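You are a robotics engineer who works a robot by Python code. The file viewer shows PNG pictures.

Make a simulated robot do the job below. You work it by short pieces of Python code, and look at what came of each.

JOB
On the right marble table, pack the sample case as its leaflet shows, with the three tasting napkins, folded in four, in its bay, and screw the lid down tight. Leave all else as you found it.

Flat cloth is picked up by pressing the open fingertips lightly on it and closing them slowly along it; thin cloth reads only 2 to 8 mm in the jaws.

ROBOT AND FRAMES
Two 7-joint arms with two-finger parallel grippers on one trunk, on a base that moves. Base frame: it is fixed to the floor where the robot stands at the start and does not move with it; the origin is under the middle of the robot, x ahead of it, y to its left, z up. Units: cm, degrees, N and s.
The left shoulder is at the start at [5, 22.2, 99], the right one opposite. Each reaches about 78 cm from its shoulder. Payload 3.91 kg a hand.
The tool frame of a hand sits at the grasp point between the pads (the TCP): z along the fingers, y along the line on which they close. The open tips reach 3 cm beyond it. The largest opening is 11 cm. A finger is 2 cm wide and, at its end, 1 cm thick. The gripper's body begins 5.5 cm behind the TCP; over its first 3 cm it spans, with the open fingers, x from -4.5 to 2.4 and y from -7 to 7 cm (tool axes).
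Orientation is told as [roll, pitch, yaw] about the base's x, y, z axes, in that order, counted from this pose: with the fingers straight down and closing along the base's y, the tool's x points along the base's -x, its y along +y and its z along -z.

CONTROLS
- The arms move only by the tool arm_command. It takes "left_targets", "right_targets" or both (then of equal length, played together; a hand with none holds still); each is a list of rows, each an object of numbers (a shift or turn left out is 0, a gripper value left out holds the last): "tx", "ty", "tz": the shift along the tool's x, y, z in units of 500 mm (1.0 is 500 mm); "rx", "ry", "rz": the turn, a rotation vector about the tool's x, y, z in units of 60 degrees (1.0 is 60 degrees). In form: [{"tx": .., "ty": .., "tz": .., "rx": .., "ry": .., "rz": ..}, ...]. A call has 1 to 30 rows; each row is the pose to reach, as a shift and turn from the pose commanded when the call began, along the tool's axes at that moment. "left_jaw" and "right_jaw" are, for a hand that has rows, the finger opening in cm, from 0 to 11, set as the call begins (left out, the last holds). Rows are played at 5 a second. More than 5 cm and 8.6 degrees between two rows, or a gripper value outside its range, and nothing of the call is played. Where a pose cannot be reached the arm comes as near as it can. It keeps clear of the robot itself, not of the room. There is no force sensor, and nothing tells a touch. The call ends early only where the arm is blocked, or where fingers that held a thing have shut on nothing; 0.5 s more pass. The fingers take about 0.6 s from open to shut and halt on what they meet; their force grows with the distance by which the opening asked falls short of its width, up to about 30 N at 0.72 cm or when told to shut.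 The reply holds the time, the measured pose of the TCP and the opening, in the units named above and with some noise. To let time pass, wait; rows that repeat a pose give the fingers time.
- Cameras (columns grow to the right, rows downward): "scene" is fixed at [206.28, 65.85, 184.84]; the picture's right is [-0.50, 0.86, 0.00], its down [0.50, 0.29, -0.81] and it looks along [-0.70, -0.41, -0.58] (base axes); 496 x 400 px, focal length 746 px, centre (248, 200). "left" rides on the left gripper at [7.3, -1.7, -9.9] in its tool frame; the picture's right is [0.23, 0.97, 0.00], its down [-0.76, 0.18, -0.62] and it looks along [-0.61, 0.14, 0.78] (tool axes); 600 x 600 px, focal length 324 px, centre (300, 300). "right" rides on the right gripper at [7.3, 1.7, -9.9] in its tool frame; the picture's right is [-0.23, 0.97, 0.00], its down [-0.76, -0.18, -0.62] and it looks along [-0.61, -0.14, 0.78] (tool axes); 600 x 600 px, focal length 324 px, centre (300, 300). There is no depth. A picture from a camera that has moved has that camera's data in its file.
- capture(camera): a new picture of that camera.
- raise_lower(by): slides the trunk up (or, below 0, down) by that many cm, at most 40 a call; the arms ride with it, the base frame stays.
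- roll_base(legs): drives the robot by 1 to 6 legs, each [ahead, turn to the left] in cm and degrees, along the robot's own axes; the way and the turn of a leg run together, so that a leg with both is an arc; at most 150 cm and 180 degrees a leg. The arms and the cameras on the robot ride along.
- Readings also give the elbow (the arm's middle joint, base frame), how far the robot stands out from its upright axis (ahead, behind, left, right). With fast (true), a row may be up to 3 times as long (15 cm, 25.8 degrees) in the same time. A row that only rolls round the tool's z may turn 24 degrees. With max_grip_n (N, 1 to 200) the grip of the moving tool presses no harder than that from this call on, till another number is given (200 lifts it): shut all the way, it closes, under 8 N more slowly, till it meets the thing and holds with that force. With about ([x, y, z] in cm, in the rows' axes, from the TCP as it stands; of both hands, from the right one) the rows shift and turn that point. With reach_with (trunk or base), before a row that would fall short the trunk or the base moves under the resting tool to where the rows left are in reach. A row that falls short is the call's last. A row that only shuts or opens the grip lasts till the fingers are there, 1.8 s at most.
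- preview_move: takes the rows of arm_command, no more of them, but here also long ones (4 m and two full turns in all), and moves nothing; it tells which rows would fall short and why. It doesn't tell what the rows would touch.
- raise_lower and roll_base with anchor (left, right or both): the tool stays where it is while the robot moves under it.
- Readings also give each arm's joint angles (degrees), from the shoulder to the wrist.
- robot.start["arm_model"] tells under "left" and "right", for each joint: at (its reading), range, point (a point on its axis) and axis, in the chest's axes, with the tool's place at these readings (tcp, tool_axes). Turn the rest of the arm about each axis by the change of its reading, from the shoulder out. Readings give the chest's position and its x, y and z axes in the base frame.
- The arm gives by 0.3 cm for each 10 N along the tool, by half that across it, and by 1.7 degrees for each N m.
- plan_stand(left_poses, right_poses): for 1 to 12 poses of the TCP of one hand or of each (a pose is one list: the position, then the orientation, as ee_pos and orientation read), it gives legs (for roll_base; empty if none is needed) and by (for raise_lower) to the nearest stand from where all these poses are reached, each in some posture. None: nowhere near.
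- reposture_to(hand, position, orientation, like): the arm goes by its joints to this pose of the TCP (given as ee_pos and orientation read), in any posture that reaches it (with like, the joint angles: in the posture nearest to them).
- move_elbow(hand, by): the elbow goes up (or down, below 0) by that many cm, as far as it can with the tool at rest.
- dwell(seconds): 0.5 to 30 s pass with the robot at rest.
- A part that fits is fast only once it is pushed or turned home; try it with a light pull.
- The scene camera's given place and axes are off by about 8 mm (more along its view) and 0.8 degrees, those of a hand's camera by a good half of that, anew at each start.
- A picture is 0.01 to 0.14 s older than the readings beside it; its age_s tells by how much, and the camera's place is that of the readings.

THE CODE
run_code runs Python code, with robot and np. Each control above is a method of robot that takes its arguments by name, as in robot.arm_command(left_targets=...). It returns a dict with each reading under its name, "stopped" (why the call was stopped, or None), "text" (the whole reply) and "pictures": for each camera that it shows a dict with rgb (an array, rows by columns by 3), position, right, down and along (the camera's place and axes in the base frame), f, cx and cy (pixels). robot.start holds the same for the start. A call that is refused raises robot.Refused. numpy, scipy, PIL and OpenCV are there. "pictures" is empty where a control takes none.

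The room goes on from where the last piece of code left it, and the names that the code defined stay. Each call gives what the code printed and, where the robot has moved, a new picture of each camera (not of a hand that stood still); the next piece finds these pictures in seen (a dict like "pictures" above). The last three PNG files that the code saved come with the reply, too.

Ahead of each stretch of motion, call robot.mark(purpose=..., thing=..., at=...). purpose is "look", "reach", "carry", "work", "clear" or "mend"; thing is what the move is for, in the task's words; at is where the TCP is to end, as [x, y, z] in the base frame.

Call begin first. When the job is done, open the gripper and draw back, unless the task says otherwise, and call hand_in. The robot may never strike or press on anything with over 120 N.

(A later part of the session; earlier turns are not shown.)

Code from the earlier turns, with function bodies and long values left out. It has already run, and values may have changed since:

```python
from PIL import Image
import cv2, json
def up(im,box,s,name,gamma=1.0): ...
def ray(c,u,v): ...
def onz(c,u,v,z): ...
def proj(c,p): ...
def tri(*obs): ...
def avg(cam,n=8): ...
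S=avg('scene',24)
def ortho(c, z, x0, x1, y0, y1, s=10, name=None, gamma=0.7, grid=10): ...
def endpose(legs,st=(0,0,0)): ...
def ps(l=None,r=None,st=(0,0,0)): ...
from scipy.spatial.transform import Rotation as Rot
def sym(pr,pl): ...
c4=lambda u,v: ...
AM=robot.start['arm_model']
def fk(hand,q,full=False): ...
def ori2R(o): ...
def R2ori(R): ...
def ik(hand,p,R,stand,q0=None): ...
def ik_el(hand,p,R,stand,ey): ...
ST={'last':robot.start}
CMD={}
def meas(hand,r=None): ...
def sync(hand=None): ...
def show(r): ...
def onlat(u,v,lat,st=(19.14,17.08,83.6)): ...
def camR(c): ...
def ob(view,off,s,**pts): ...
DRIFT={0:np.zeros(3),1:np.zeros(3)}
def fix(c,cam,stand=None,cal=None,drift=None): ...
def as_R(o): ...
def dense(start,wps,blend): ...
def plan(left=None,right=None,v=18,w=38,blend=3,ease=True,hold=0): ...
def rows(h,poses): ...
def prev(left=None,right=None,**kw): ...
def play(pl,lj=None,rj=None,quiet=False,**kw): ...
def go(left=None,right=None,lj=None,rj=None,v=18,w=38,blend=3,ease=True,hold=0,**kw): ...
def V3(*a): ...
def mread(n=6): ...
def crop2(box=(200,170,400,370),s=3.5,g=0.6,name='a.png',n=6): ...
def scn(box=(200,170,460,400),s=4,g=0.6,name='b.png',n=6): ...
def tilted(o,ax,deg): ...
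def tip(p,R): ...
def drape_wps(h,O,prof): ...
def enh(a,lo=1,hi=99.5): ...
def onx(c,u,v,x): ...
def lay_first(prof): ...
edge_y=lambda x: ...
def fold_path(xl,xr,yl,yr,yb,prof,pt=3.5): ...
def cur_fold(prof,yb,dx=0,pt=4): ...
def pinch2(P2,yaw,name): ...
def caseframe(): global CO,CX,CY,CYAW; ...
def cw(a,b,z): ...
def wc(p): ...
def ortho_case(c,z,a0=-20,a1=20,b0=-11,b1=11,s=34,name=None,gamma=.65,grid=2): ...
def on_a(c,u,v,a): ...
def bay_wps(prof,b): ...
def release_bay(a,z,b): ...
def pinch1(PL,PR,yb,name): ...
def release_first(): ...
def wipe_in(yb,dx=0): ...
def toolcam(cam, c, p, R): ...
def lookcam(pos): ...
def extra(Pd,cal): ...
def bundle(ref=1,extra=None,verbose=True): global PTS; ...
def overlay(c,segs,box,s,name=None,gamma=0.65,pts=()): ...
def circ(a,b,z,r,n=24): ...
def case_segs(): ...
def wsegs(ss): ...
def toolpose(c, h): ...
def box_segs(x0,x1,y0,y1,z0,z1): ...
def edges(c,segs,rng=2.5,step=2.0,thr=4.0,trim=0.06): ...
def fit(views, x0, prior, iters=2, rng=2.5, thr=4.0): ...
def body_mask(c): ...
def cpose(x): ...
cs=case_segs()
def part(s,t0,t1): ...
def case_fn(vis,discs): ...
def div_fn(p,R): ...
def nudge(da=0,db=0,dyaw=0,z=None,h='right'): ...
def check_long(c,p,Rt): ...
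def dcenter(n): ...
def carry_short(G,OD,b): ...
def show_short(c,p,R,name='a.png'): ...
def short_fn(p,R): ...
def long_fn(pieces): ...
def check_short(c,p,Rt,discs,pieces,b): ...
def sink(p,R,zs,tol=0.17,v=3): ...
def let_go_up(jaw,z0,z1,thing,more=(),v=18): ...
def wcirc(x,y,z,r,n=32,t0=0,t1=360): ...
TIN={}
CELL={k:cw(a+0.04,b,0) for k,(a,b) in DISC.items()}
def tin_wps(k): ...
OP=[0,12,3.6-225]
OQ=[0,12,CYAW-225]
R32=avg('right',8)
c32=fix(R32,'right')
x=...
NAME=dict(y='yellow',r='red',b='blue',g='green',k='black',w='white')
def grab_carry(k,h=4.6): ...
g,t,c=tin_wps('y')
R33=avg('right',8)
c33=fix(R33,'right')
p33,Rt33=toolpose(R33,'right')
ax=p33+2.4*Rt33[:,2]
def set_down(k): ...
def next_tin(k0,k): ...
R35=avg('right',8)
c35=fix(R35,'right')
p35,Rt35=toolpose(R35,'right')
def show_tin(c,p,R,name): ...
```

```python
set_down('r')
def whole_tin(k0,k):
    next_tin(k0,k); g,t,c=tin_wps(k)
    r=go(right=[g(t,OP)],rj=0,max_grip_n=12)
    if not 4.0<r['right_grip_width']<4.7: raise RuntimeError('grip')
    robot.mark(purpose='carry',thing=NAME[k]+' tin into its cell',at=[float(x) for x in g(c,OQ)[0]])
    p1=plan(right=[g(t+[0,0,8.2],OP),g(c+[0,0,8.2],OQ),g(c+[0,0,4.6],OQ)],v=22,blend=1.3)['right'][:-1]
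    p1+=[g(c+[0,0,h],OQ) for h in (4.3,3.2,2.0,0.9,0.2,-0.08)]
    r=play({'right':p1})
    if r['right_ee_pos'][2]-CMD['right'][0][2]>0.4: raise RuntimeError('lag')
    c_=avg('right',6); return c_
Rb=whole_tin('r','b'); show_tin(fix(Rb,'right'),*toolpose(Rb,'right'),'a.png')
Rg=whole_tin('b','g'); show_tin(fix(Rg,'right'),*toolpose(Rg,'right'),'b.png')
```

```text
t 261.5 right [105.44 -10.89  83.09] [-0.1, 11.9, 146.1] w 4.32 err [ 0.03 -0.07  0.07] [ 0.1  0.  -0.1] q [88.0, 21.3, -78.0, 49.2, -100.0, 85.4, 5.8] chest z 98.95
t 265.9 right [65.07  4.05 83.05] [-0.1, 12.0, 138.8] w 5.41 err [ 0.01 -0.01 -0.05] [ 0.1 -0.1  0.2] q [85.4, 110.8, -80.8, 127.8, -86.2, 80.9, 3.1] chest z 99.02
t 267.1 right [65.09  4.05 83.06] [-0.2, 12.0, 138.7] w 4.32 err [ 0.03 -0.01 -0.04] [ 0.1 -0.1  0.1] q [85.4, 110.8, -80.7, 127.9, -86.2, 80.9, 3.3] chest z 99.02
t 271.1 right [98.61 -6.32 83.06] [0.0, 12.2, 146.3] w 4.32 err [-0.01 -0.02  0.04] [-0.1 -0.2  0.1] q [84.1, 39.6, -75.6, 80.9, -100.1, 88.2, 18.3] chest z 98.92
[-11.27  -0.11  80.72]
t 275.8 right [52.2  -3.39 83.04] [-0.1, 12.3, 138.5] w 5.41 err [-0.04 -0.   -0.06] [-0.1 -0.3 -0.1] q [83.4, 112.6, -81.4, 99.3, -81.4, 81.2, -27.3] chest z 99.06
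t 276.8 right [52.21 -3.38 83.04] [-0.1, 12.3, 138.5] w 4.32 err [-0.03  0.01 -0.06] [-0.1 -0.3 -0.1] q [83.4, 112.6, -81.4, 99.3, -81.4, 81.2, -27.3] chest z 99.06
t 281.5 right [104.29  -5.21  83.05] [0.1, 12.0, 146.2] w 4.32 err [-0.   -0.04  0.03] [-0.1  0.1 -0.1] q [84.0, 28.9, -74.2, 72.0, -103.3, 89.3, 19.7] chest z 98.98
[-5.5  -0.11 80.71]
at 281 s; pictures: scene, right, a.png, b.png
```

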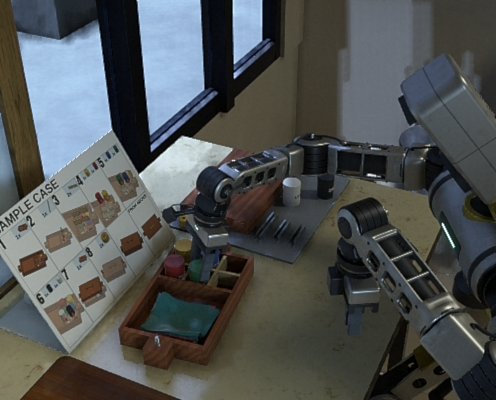

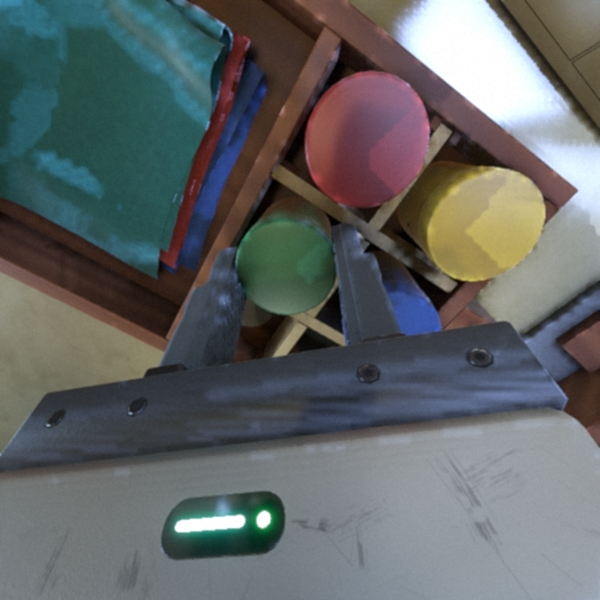

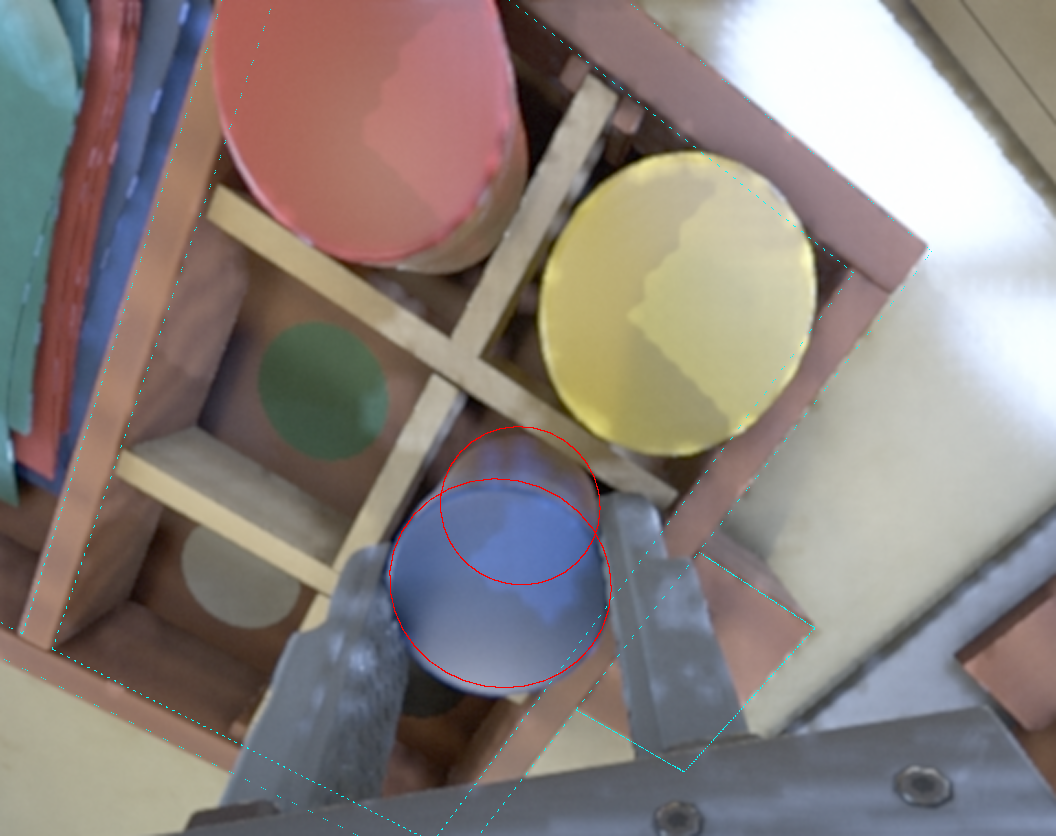

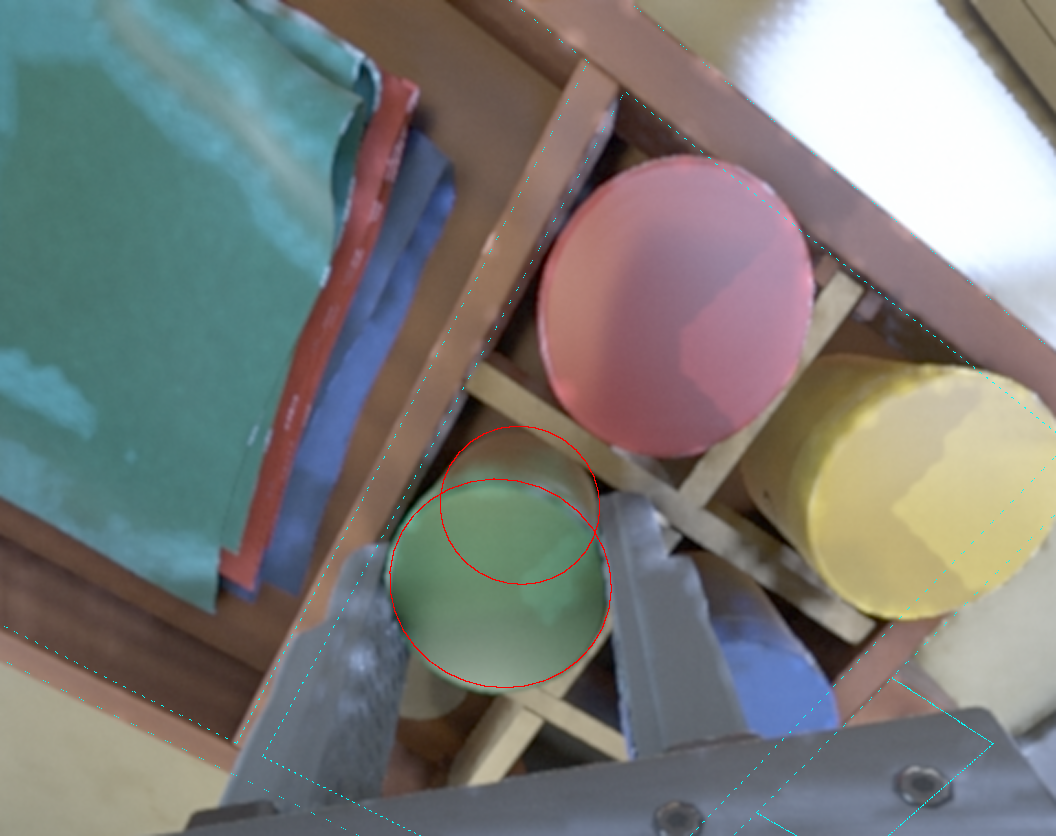

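```python
Rk=whole_tin('g','k')
show_tin(fix(Rk,'right'),*toolpose(Rk,'right'),'a.png')
```

```text
t 286.1 right [58.39  3.68 83.04] [0.2, 12.1, 138.7] w 5.41 err [-0.05  0.04 -0.06] [-0.2  0.1  0.1] q [82.1, 120.1, -79.9, 122.2, -82.7, 78.8, -11.8] chest z 98.96
t 287.0 right [58.39  3.69 83.03] [0.2, 12.1, 138.7] w 4.32 err [-0.05  0.05 -0.07] [-0.2  0.1  0.1] q [82.1, 120.1, -79.9, 122.2, -82.7, 78.8, -11.8] chest z 98.95
t 291.1 right [97.49 -0.67 83.03] [0.0, 12.2, 146.1] w 4.32 err [-0.01 -0.02  0.01] [-0.1 -0.2 -0.1] q [78.9, 43.3, -69.8, 96.7, -102.7, 92.6, 28.9] chest z 98.98
[-11.27   5.65  80.71]
at 291 s; pictures: scene, right, a.png
```

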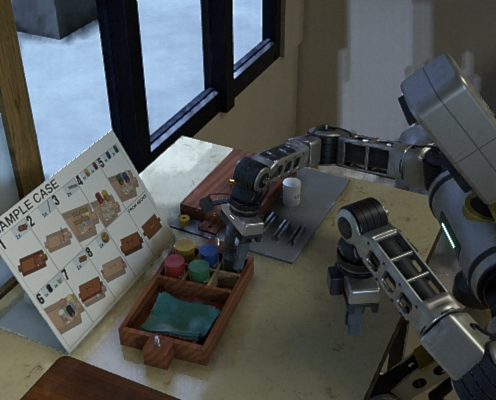

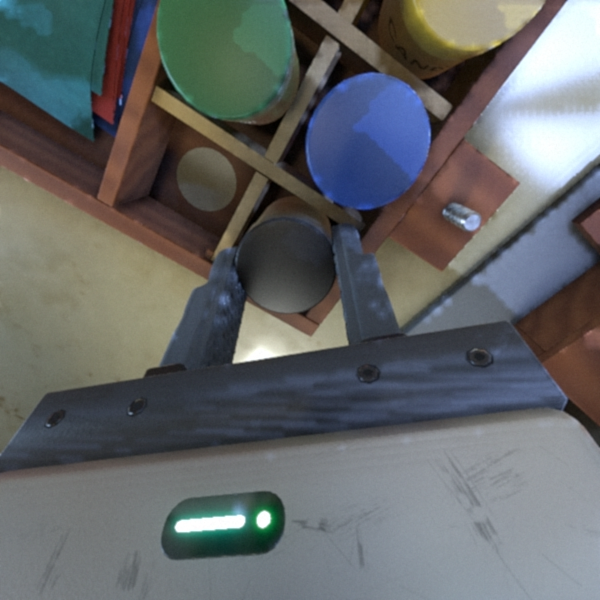

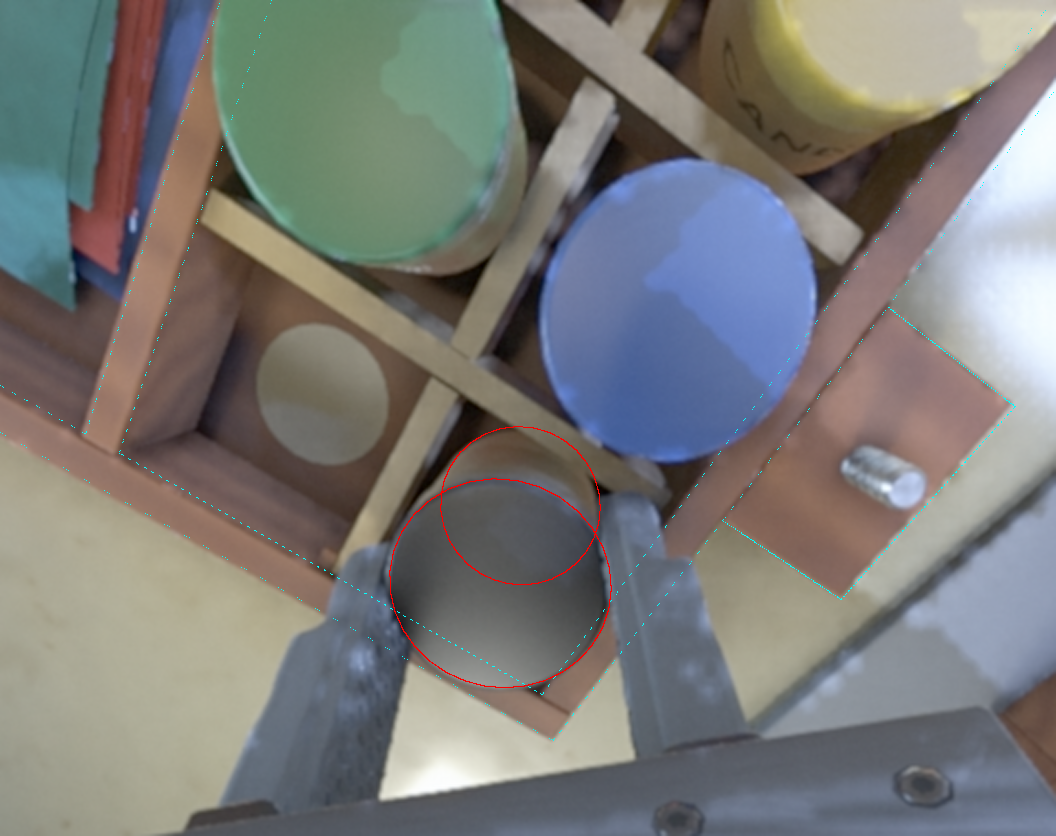

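```python
k0,k='k','w'
next_tin(k0,k); g,t,c=tin_wps(k)
Rw0=avg('right',8)
r=go(right=[g(t,OP)],rj=0,max_grip_n=12)
assert 4.0<r['right_grip_width']<4.7
robot.mark(purpose='carry',thing='white tin into its cell',at=[float(x) for x in g(c,OQ)[0]])
p1=plan(right=[g(t+[0,0,8.2],OP),g(c+[0,0,8.2],OQ),g(c+[0,0,4.6],OQ)],v=22,blend=1.3)['right'][:-1]
p1+=[g(c+[0,0,h],OQ) for h in (4.3,3.2,2.0,0.9,0.2,-0.08)]
r=play({'right':p1})
Rw=avg('right',8)
show_tin(fix(Rw,'right'),*toolpose(Rw,'right'),'a.png')
up(Rw0['rgb'],(0,0,600,400),2,'b.png',0.7)
```

```text
t 295.0 right [65.46 -2.57 83.04] [-0.1, 12.1, 138.5] w 5.41 err [-0.01 -0.01 -0.06] [ 0.  -0.1 -0.1] q [73.0, 101.2, -70.4, 113.0, -85.4, 79.3, -1.5] chest z 98.97
t 296.0 right [65.45 -2.57 83.05] [-0.1, 12.1, 138.5] w 4.32 err [-0.02 -0.01 -0.05] [ 0.  -0.1 -0.1] q [73.0, 101.2, -70.4, 113.0, -85.4, 79.4, -1.5] chest z 98.97
t 300.0 right [103.17   0.44  83.05] [-0.1, 11.9, 146.2] w 4.32 err [ 0.   -0.04  0.03] [ 0.1  0.  -0. ] q [80.6, 32.6, -71.3, 88.3, -104.8, 93.1, 31.0] chest z 98.95
[-5.49  5.64 80.72]
at 300 s; pictures: scene, right, a.png, b.png
```

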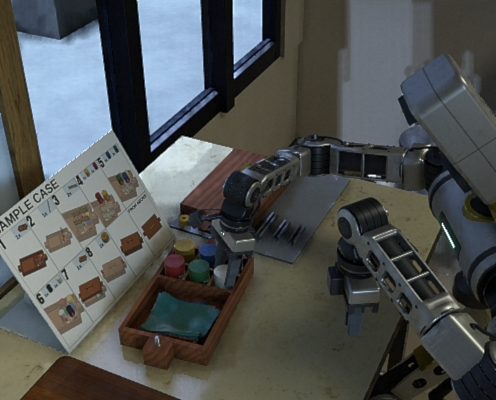

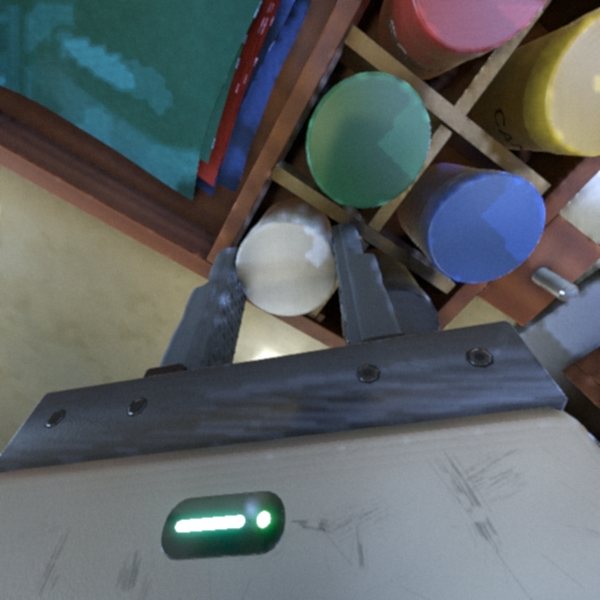

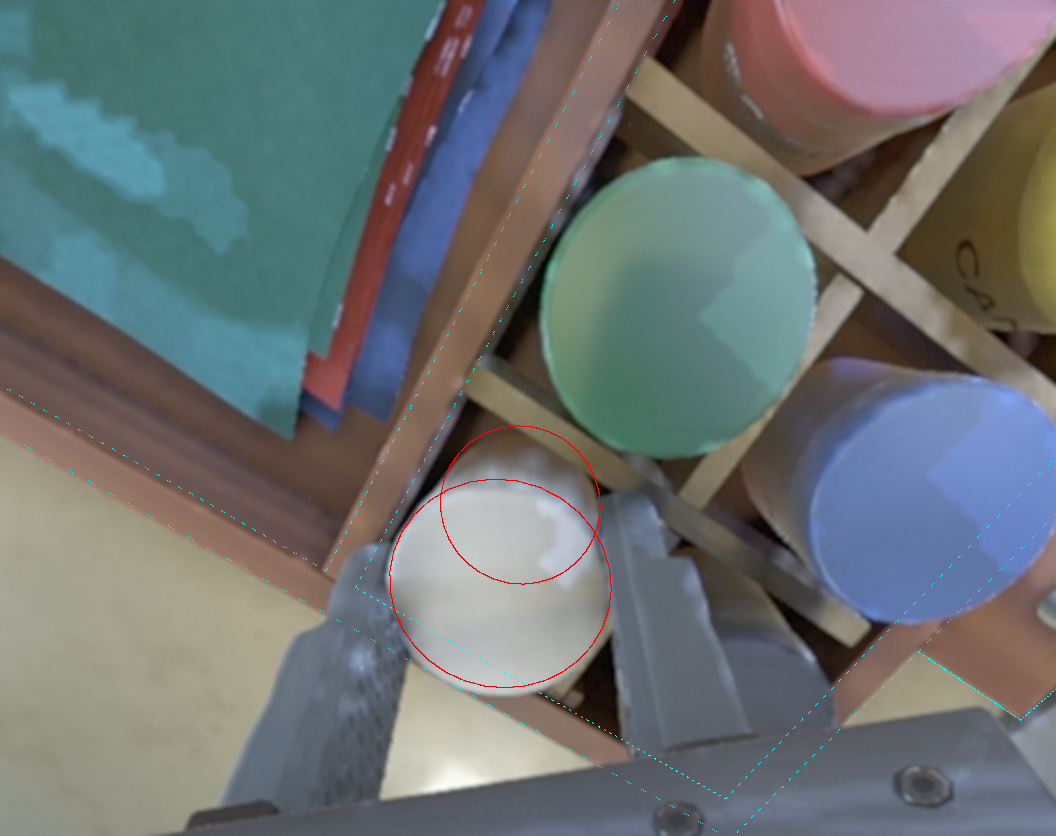

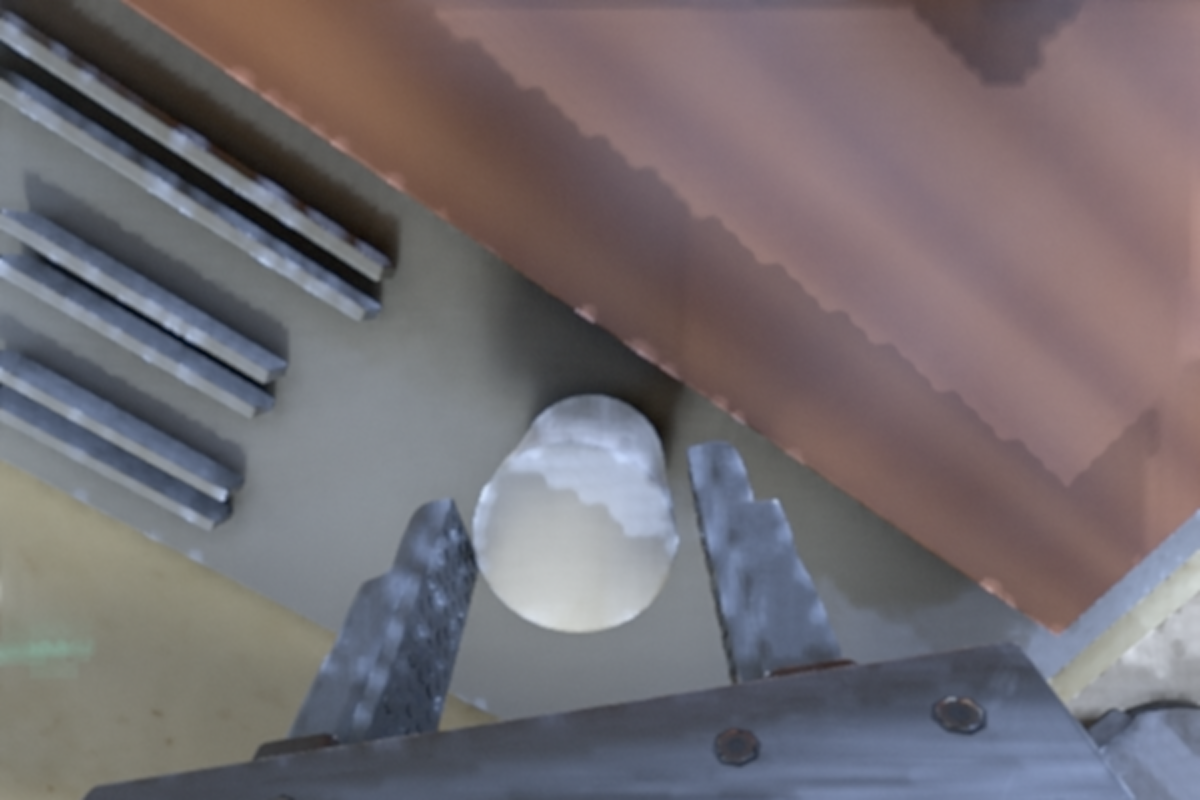

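```python
names=[n for n,v in list(globals().items()) if isinstance(v,dict) and 'rgb' in v and 'position' in v]
print([(n,globals()[n]['rgb'].shape[0],np.round(globals()[n]['position'],0).tolist()) for n in names])
def thumb(n):
    c=globals()[n]; a=(np.clip(c['rgb']/255.,0,1)**0.7*255).astype(np.uint8); a=cv2.resize(a,(400,400)); cv2.putText(a,n,(5,20),0,0.7,(255,255,0),2); return a
Image.fromarray(np.vstack([np.hstack([thumb(n) for n in ['R0','R17','R20','R26']]),np.hstack([thumb(n) for n in ['R33','R35','L4','L10']])])).save('a.png')
print(DRIFT)
```

```text
[('S', 400, [206.0, 66.0, 185.0]), ('L0', 600, [32.0, 17.0, 109.0]), ('R0', 600, [29.0, -17.0, 110.0]), ('L1', 600, [41.0, 6.0, 109.0]), ('S2', 400, [206.0, 66.0, 185.0]), ('L2', 600, [18.0, 58.0, 109.0]), ('R2', 600, [39.0, 44.0, 110.0]), ('S3', 400, [206.0, 66.0, 185.0]), ('L3', 600, [18.0, 61.0, 109.0]), ('R3', 600, [39.0, 47.0, 110.0]), ('Rr', 600, [85.0, 23.0, 101.0]), ('S4', 400, [206.0, 66.0, 185.0]), ('L4', 600, [93.0, 12.0, 109.0]), ('R4', 600, [69.0, 22.0, 110.0]), ('Sf', 400, [207.0, 65.0, 185.0]), ('S4f', 400, [206.0, 65.0, 185.0]), ('L5', 600, [92.0, 19.0, 91.0]), ('R5', 600, [84.0, 19.0, 91.0]), ('L6', 600, [86.0, 25.0, 99.0]), ('R6', 600, [61.0, 18.0, 100.0]), ('L7', 600, [86.0, 27.0, 88.0]), ('S7', 400, [206.0, 66.0, 185.0]), ('L8', 600, [92.0, 10.0, 94.0]), ('R8', 600, [85.0, 10.0, 94.0]), ('La', 600, [120.0, 4.0, 92.0]), ('Ra', 600, [57.0, 17.0, 89.0]), ('L9', 600, [87.0, 27.0, 97.0]), ('S9', 400, [206.0, 66.0, 185.0]), ('L5f', 600, [91.0, 20.0, 92.0]), ('R5f', 600, [85.0, 18.0, 91.0]), ('L10', 600, [100.0, 1.0, 104.0]), ('L11', 600, [120.0, 5.0, 90.0]), ('L12', 600, [116.0, 4.0, 102.0]), ('L12f', 600, [116.0, 4.0, 103.0]), ('L10b', 600, [100.0, 1.0, 104.0]), ('L13', 600, [116.0, 4.0, 103.0]),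 ('R14', 600, [68.0, 10.0, 104.0]), ('L10c', 600, [100.0, 1.0, 104.0]), ('L15', 600, [115.0, 4.0, 104.0]), ('L15f', 600, [116.0, 4.0, 105.0]), ('R16', 600, [86.0, -5.0, 99.0]), ('R17', 600, [86.0, -5.0, 99.0]), ('S17', 400, [206.0, 66.0, 185.0]), ('R18', 600, [86.0, -5.0, 91.0]), ('R19', 600, [86.0, -5.0, 91.0]), ('R20', 600, [102.0, 1.0, 95.0]), ('c20', 600, [103.0, 2.0, 96.0]), ('R21', 600, [102.0, 2.0, 94.0]), ('c21', 600, [103.0, 2.0, 94.0]), ('R22', 600, [102.0, 2.0, 91.0]), ('c22', 600, [103.0, 2.0, 91.0]), ('R23', 600, [102.0, 2.0, 91.0]), ('c23', 600, [103.0, 2.0, 91.0]), ('R24', 600, [102.0, 2.0, 91.0]), ('c24', 600, [103.0, 2.0, 91.0]), ('R25', 600, [102.0, 2.0, 91.0]), ('c25', 600, [103.0, 2.0, 91.0]), ('R26', 600, [102.0, 2.0, 97.0]), ('R27', 600, [83.0, -1.0, 91.0]), ('R28', 600, [108.0, -9.0, 95.0]), ('c28', 600, [108.0, -10.0, 96.0]), ('R29', 600, [108.0, -9.0, 91.0]), ('c29', 600, [109.0, -10.0, 91.0]), ('R30', 600, [107.0, -4.0, 95.0]), ('c30', 600, [107.0, -5.0, 95.0]), ('R31', 600, [107.0, -4.0, 91.0]), ('c31', 600, [107.0, -4.0, 91.0]), ('c14', 600, [69.0, 11.0, 104.0]), ('c4f', 600, [70.0, 23.0, 111.0]), ('R32', 600, [54.0, -2.0, 97.0]), ('c32', 600, [54.0, -2.0, 97.0]), ('R33', 600, [103.0, -16.0, 99.0]), ('c33', 600, [103.0, -17.0, 100.0]), ('R34', 600, [61.0, -8.0, 94.0]), ('R35', 600, [109.0, -15.0, 98.0]), ('c35', 600, [108.0, -16.0, 99.0]), ('Rb', 600, [102.0, -11.0, 94.0]), ('Rg', 600, [108.0, -9.0, 94.0]), ('Rk', 600, [101.0, -5.0, 94.0]), ('Rw0', 600, [68.0, -7.0, 94.0]), ('Rw', 600, [106.0, -4.0, 94.0])]
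{0: array([ 0.1111113 , -0.08916358, -0.25483698]), 1: array([0., 0., 0.])}
at 300 s; pictures: a.png
```

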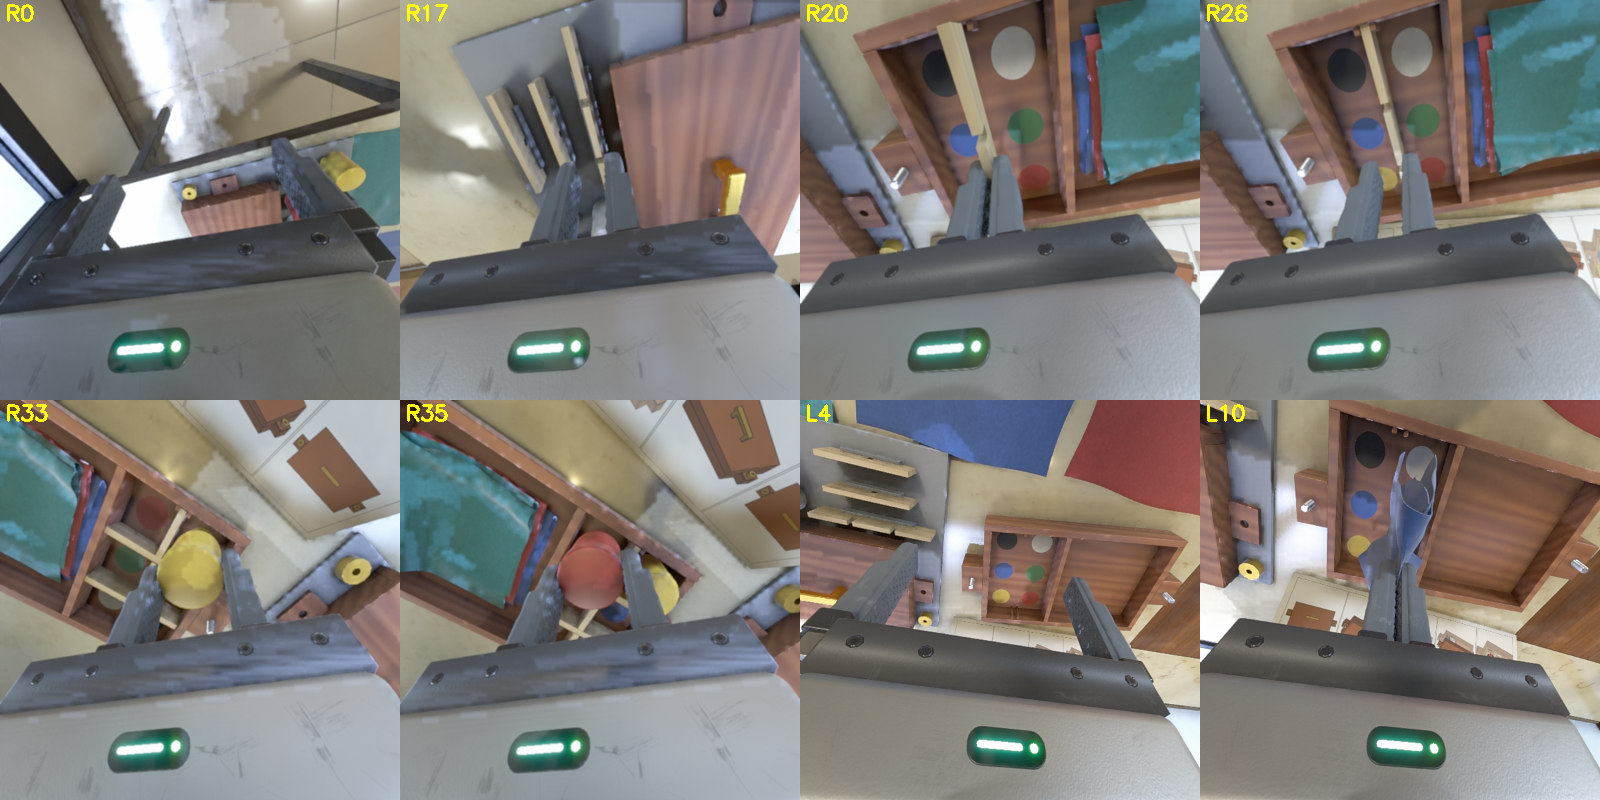

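```python
def lidT(x):
    Rz=Rot.from_euler('z',x[2],degrees=True).as_matrix(); return lambda q: Rz@np.array(q,float)+[x[0],x[1],0]
def lid_all(x,zb=75.6,zt=79.6,ze=76.6,ha=14.82,hb=9.32):
    T=lidT(x); ss=box_segs(-ha,ha,-hb,hb,zb,zt)
    for s in (1,-1):
        ss+=box_segs(s*ha,s*18.2,-2.46,2.46,ze,ze)+wcirc(s*16.6,0,ze,0.55,12)
    ss+=box_segs(-4.5,4.5,-.6,.6,82,83)
    return [(T(a),T(b)) for a,b in ss]
x0=[69.0,-15.7,3.8]
ims=[overlay(fix(globals()[n],'right'),lid_all(x0),(0,0,600,380),1.4) for n in ['R17','R32','R34','Rw0','R14','R27']]
Image.fromarray(np.vstack([np.hstack(ims[i:i+2]) for i in (0,2,4)])).save('a.png')
```

```text
at 300 s; pictures: a.png
```

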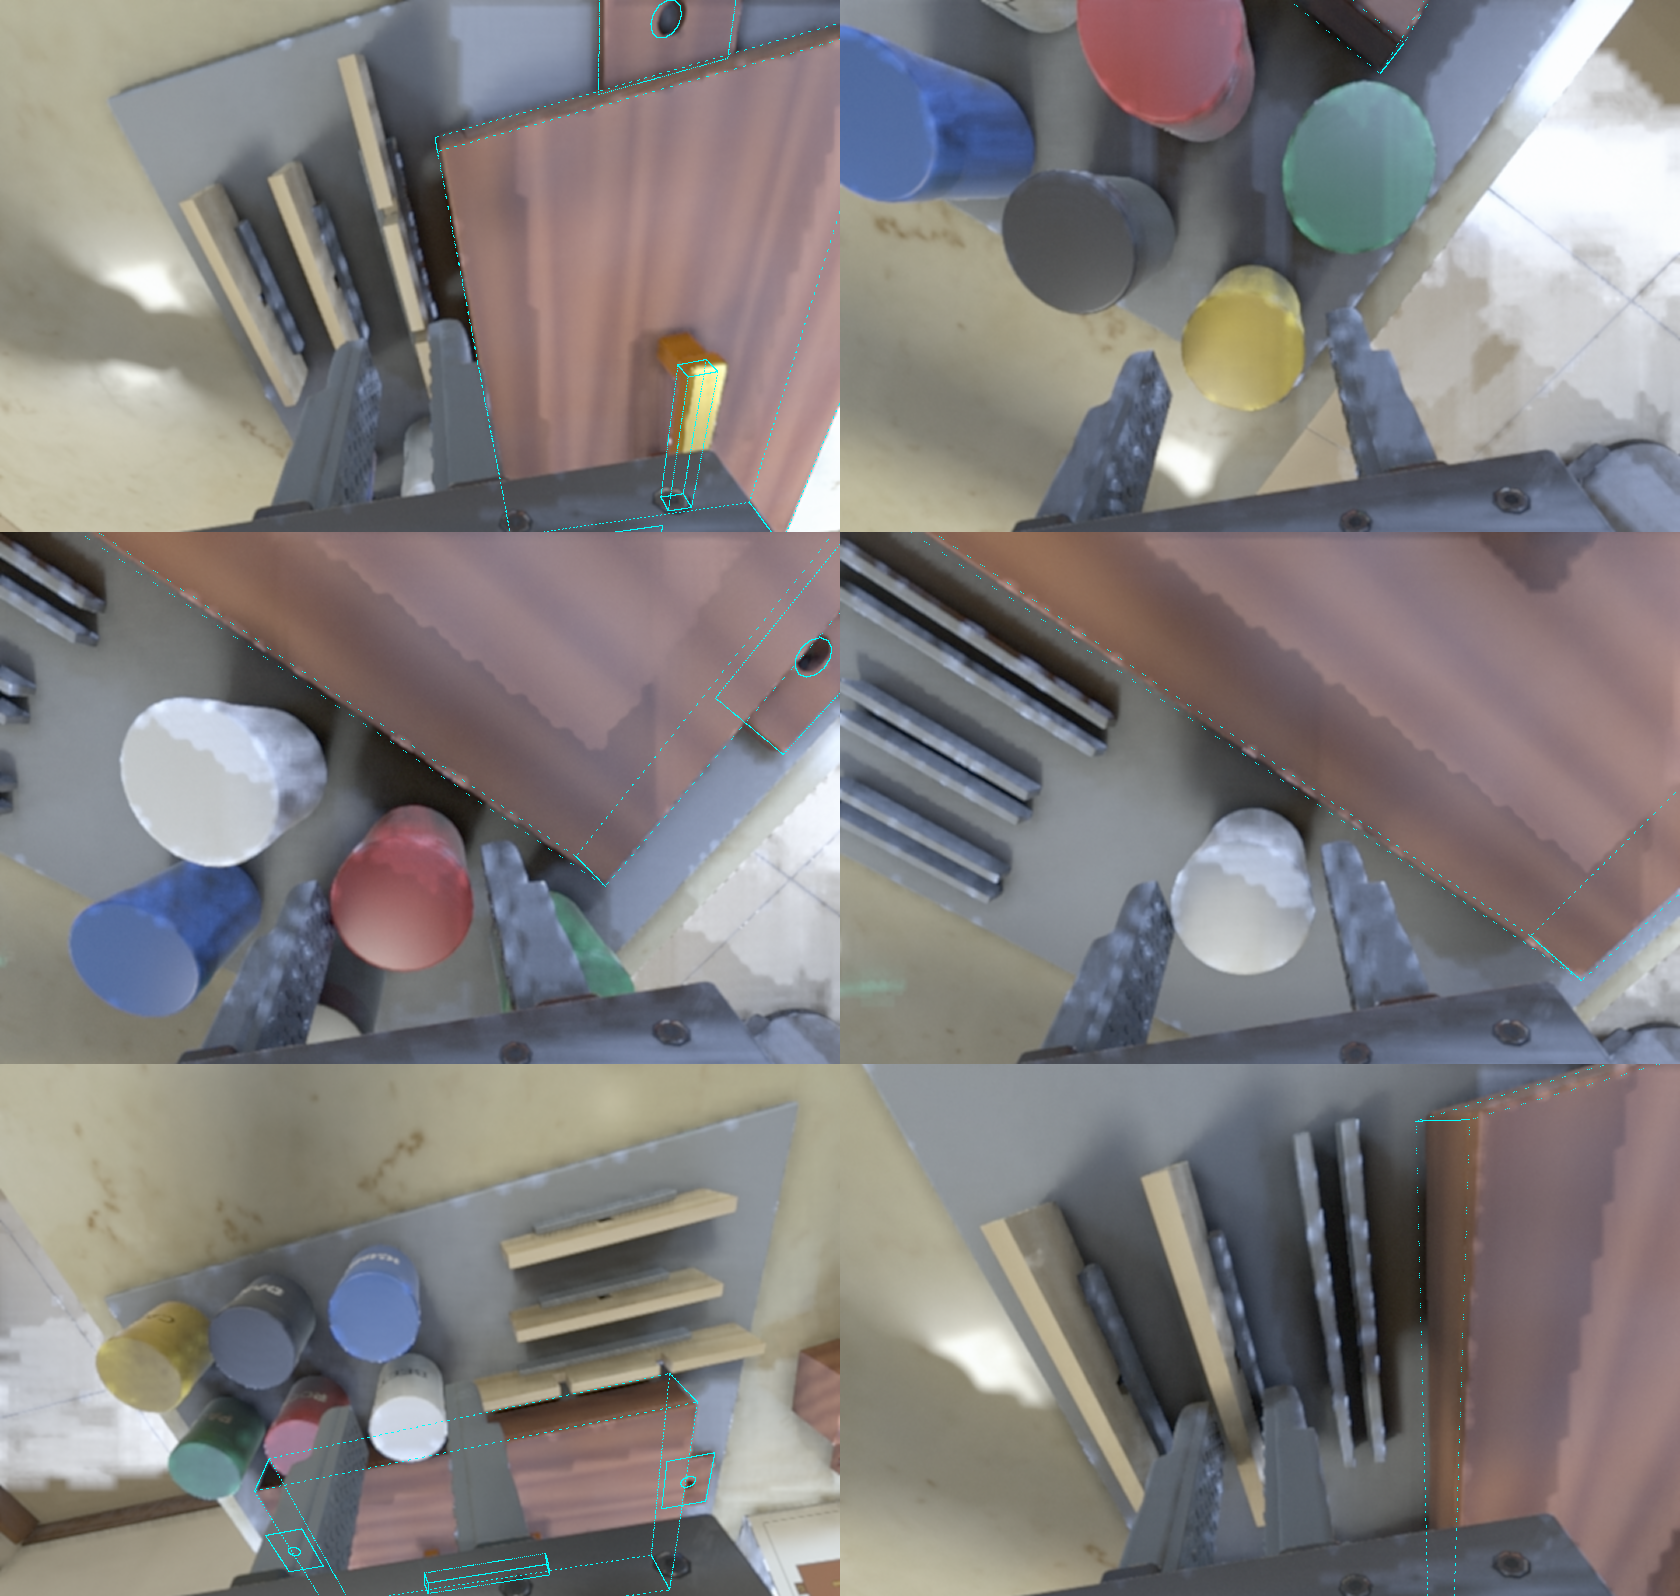

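```python
V={n:fix(globals()[n],'right') for n in ['R17','R32','R34','Rw0','R14','R27','R20','R26','R33','R35','R18','R16']}
# x: cx,cy,yaw,zt,ze,zb,ha,hb,rh
def LS(sel):
    def fn(x):
        T=lidT(x); zt,ze,zb,ha,hb,rh=x[3:9]
        E={'tn':((-ha,hb,zt),(ha,hb,zt)),'tf':((-ha,-hb,zt),(ha,-hb,zt)),'t+':((ha,-hb,zt),(ha,hb,zt)),'t-':((-ha,-hb,zt),(-ha,hb,zt)),
           'bn':((-ha,hb,zb),(ha,hb,zb)),'b+':((ha,-hb,zb),(ha,hb,zb)),'b-':((-ha,-hb,zb),(-ha,hb,zb))}
        for s,n in ((1,'+'),(-1,'-')):
            E['en'+n]=((s*ha,2.46,ze),(s*18.2,2.46,ze)); E['ef'+n]=((s*ha,-2.46,ze),(s*18.2,-2.46,ze)); E['eo'+n]=((s*18.2,-2.46,ze),(s*18.2,2.46,ze))
        out=[]
        for k in sel:
            if k in('h+','h-'): out+=wcirc((1 if k=='h+' else -1)*16.6,0,ze,rh,16)
            elif isinstance(k,tuple): out.append(part(E[k[0]],k[1],k[2]))
            else: out.append(E[k])
        return [(T(a),T(b)) for a,b in out]
    return fn
views=[(V['R17'],LS([('tn',.55,1),('t+',.1,1),'h+','en+','ef+'])),
       (V['R34'],LS([('tn',0,.6),('t-',.35,1),'h-',('en-',.6,1)])),
       (V['Rw0'],LS([('tn',0,.8),('t-',.85,1)])),
       (V['R32'],LS([('bn',0,.2),('b-',.8,1)])),
       (V['R27'],LS([('tn',.6,1),('t+',.8,1)])),
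       (V['R20'],LS(['h+','eo+','ef+'])),(V['R26'],LS(['h+','eo+','ef+'])),
       (V['R14'],LS(['h+','eo+',('t+',.4,1),('tn',.6,1)])),
       (V['R33'],LS(['h+','eo+','ef+']))]
xl=fit(views,[69.0,-15.7,3.8,79.6,76.6,75.6,14.82,9.32,0.55],np.array([.5,.5,1,.5,.4,.2,.1,.1,.1]),iters=3,rng=4)
ims=[overlay(V['R17'],views[0][1](xl),(380,0,600,340),2.5),overlay(V['R34'],views[1][1](xl),(380,0,600,340),2.5),overlay(V['R26'],views[6][1](xl),(20,120,240,460),2.5)]
Image.fromarray(np.hstack(ims)).save('a.png')
Sc=fix(avg('scene',8),'scene'); overlay(fix(S,'scene'),lid_all(xl,zt=xl[3],ze=xl[4]),(165,135,295,250),9,'b.png')
```

```text
n 1530 median |e| px 0.41 x [ 69.031 -15.873   3.61   79.56   76.561  75.75   14.821   9.357   0.521]
at 300 s; pictures: a.png, b.png
```

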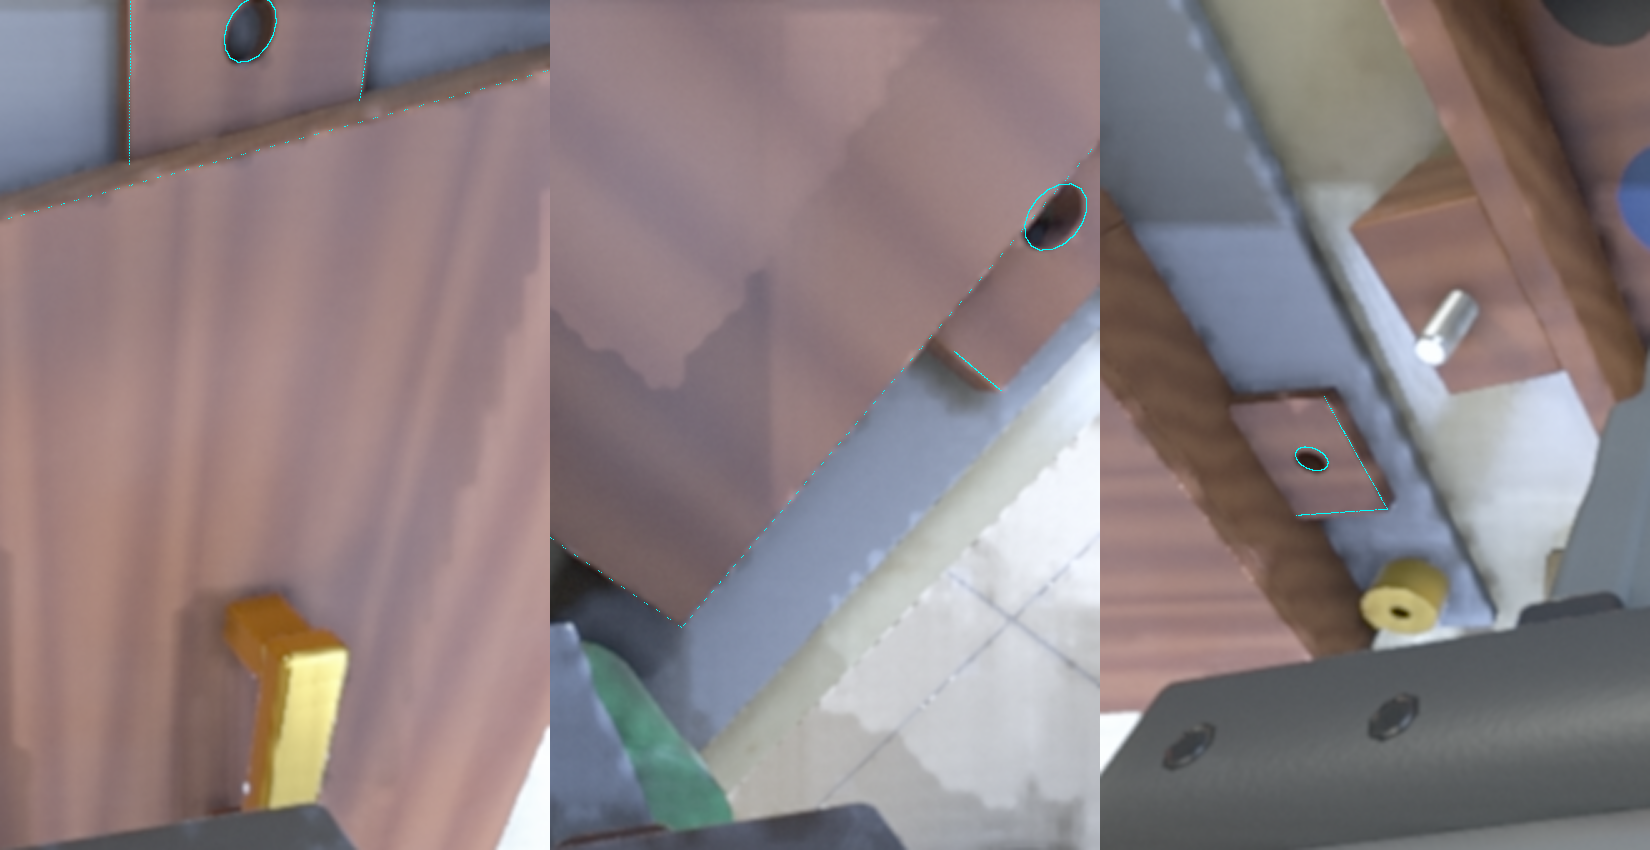

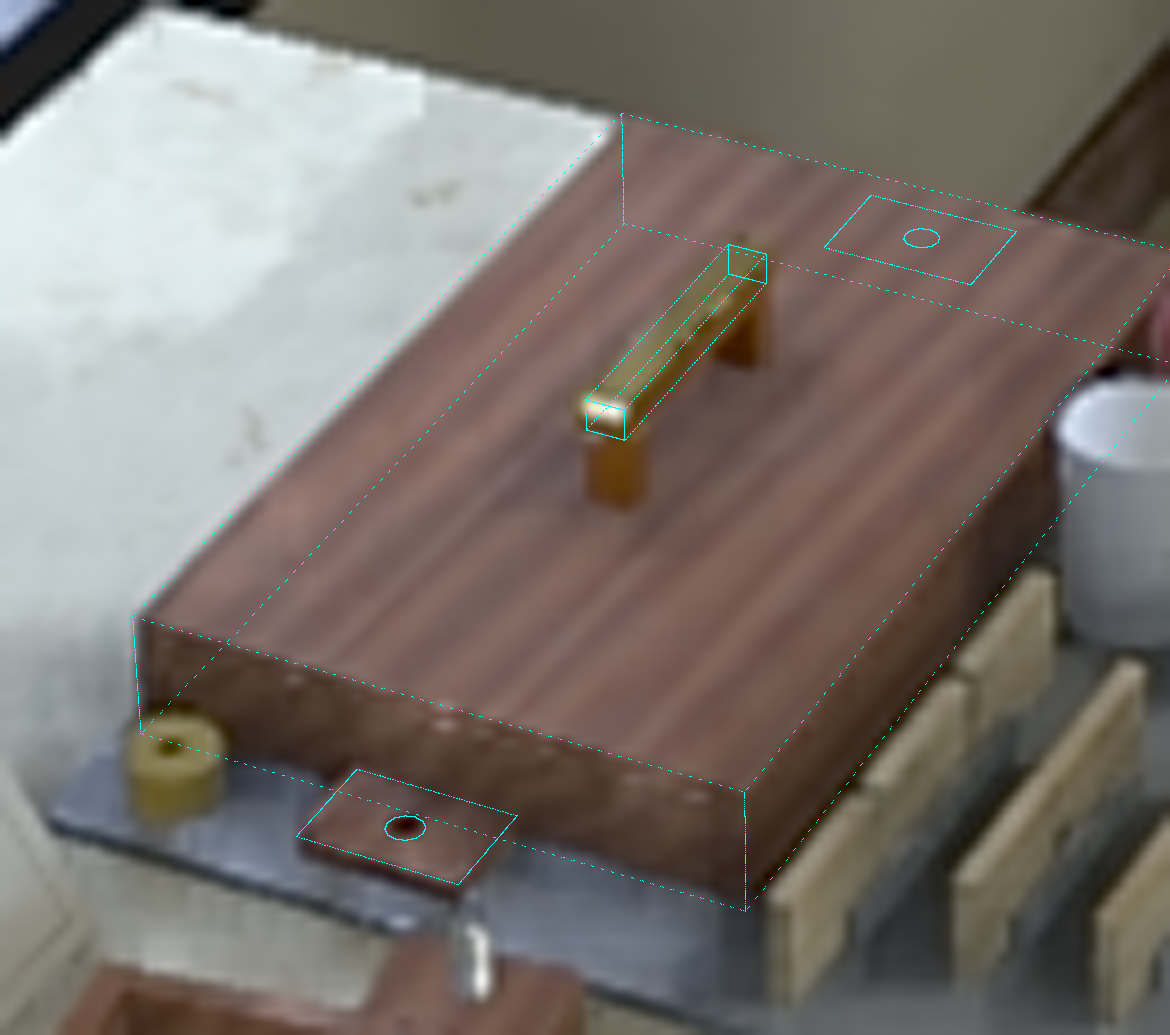

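```python
Rl=Rot.from_euler('z',xl[2],degrees=True).as_matrix()
wl=lambda p:(Rl.T@(np.array(p)-[xl[0],xl[1],0])).round(2)
for z in (83.0,83.2,83.4): print(z,wl(onz(V['R17'],493.2,262,z)),wl(onz(V['R17'],518.4,260.4,z)),wl(onz(V['R17'],509,320,z)),wl(onz(V['R17'],487.5,322,z)))
print('post foot',wl(onz(V['R17'],380+226/2.5,603/2.5,79.56)),wl(onz(V['R17'],380+278/2.5,595/2.5,79.56)))
st=(84.48,51.76,-55.1,99); q0=ST['last']['right_joint angles']
for pit in (10,15,20):
    for nm,p,yw in (('pick',V3(xl[0],xl[1],81.4),xl[2]-180),('hover',cw(0,0,89.5),CYAW-180),('place',cw(0,0,85.2),CYAW-180)):
        R=ori2R([0,pit,yw]); print(pit,nm,ik('right',p-3*R[:,2],R,st,q0))
print(AM['right']['range'])
up(Rk['rgb'],(420,180,510,260),10,'a.png',0.8)
print(list(cs.keys()))
```

```text
83.0 [ 5.    0.76 83.  ] [ 4.78 -0.67 83.  ] [-0.13 -0.87 83.  ] [1.0e-02 5.3e-01 8.3e+01]
83.2 [ 5.16  0.86 83.2 ] [ 4.93 -0.55 83.2 ] [ 8.00e-02 -7.50e-01  8.32e+01] [ 0.22  0.63 83.2 ]
83.4 [ 5.31  0.97 83.4 ] [ 5.09 -0.43 83.4 ] [ 0.3  -0.62 83.4 ] [ 0.44  0.74 83.4 ]
post foot [ 4.5   0.67 79.56] [ 4.43 -0.68 79.56]
10 pick (array([ 79.,  70., -65.,  66., -91.,  97., -63.]), 0.0)
10 hover (array([ 95.,  12., -68.,  43., -98., 101., -35.]), 0.0)
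10 place (array([ 90.,  14., -70.,  47., -98.,  97., -34.]), 0.0)
15 pick (array([ 76.,  71., -62.,  65., -87.,  96., -66.]), 0.0)
15 hover (array([ 93.,  16., -66.,  49., -96.,  98., -33.]), 0.0)
15 place (array([ 88.,  18., -67.,  53., -97.,  94., -32.]), 0.0)
20 pick (array([ 74.,  73., -60.,  63., -82.,  94., -68.]), 0.0)
20 hover (array([ 91.,  20., -64.,  54., -95.,  95., -32.]), 0.0)
20 place (array([ 86.,  21., -65.,  57., -96.,  91., -32.]), 0.0)
[[-66.0, 170.0], [-23.0, 147.0], [-147.0, 147.0], [2.0, 144.0], [-164.0, 164.0], [-115.0, 115.0], [-172.0, 172.0]]
['out_near', 'out_far', 'out_end1', 'out_end2', 'in_near', 'in_far', 'in_end1', 'part1', 'part2', 'bay_near', 'bay_far', 'in_end2', 'ear1n', 'ear1f', 'ear1o', 'ear2n', 'ear2f', 'ear2o']
at 300 s; pictures: a.png
```

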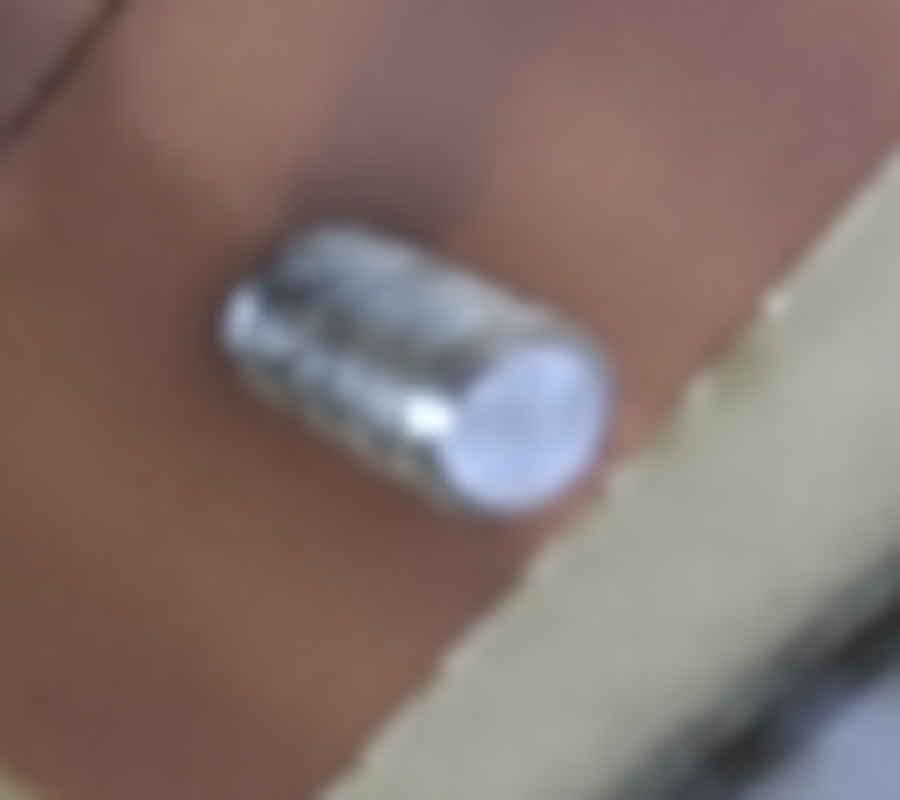

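```python
g,t0,c0=tin_wps('w')
OL=ori2R([0,15,xl[2]-180]); OC=ori2R([0,15,CYAW-180])
pv=V3(101,-4,93)
robot.mark(purpose='clear',thing='white tin',at=[float(x) for x in pv])
pl=plan(right=[g(c0+[0,0,4.5],OQ),(pv,OC)],v=18,w=40,blend=1.5); pl['right']=[CMD['right']]*2+pl['right']
r=play(pl,rj=5.4)
R40=avg('right',8); c40=fix(R40,'right')
stud=lambda s,zt=81.6:wcirc(s*16.6,0,zt,0.33,12)+wcirc(s*16.6,0,79.5,0.4,12)
overlay(c40,wsegs(list(cs.values())+stud(-1)),(0,0,600,380),2.5,'a.png')
```

```text
t 302.9 right [100.99  -3.98  93.07] [0.0, 15.1, -168.8] w 5.41 err [-0.01  0.02  0.07] [ 0.  -0.1 -0. ] q [90.2, 33.0, -64.6, 71.6, -90.8, 100.9, -27.4] chest z 98.95
at 303 s; pictures: scene, right, a.png
```

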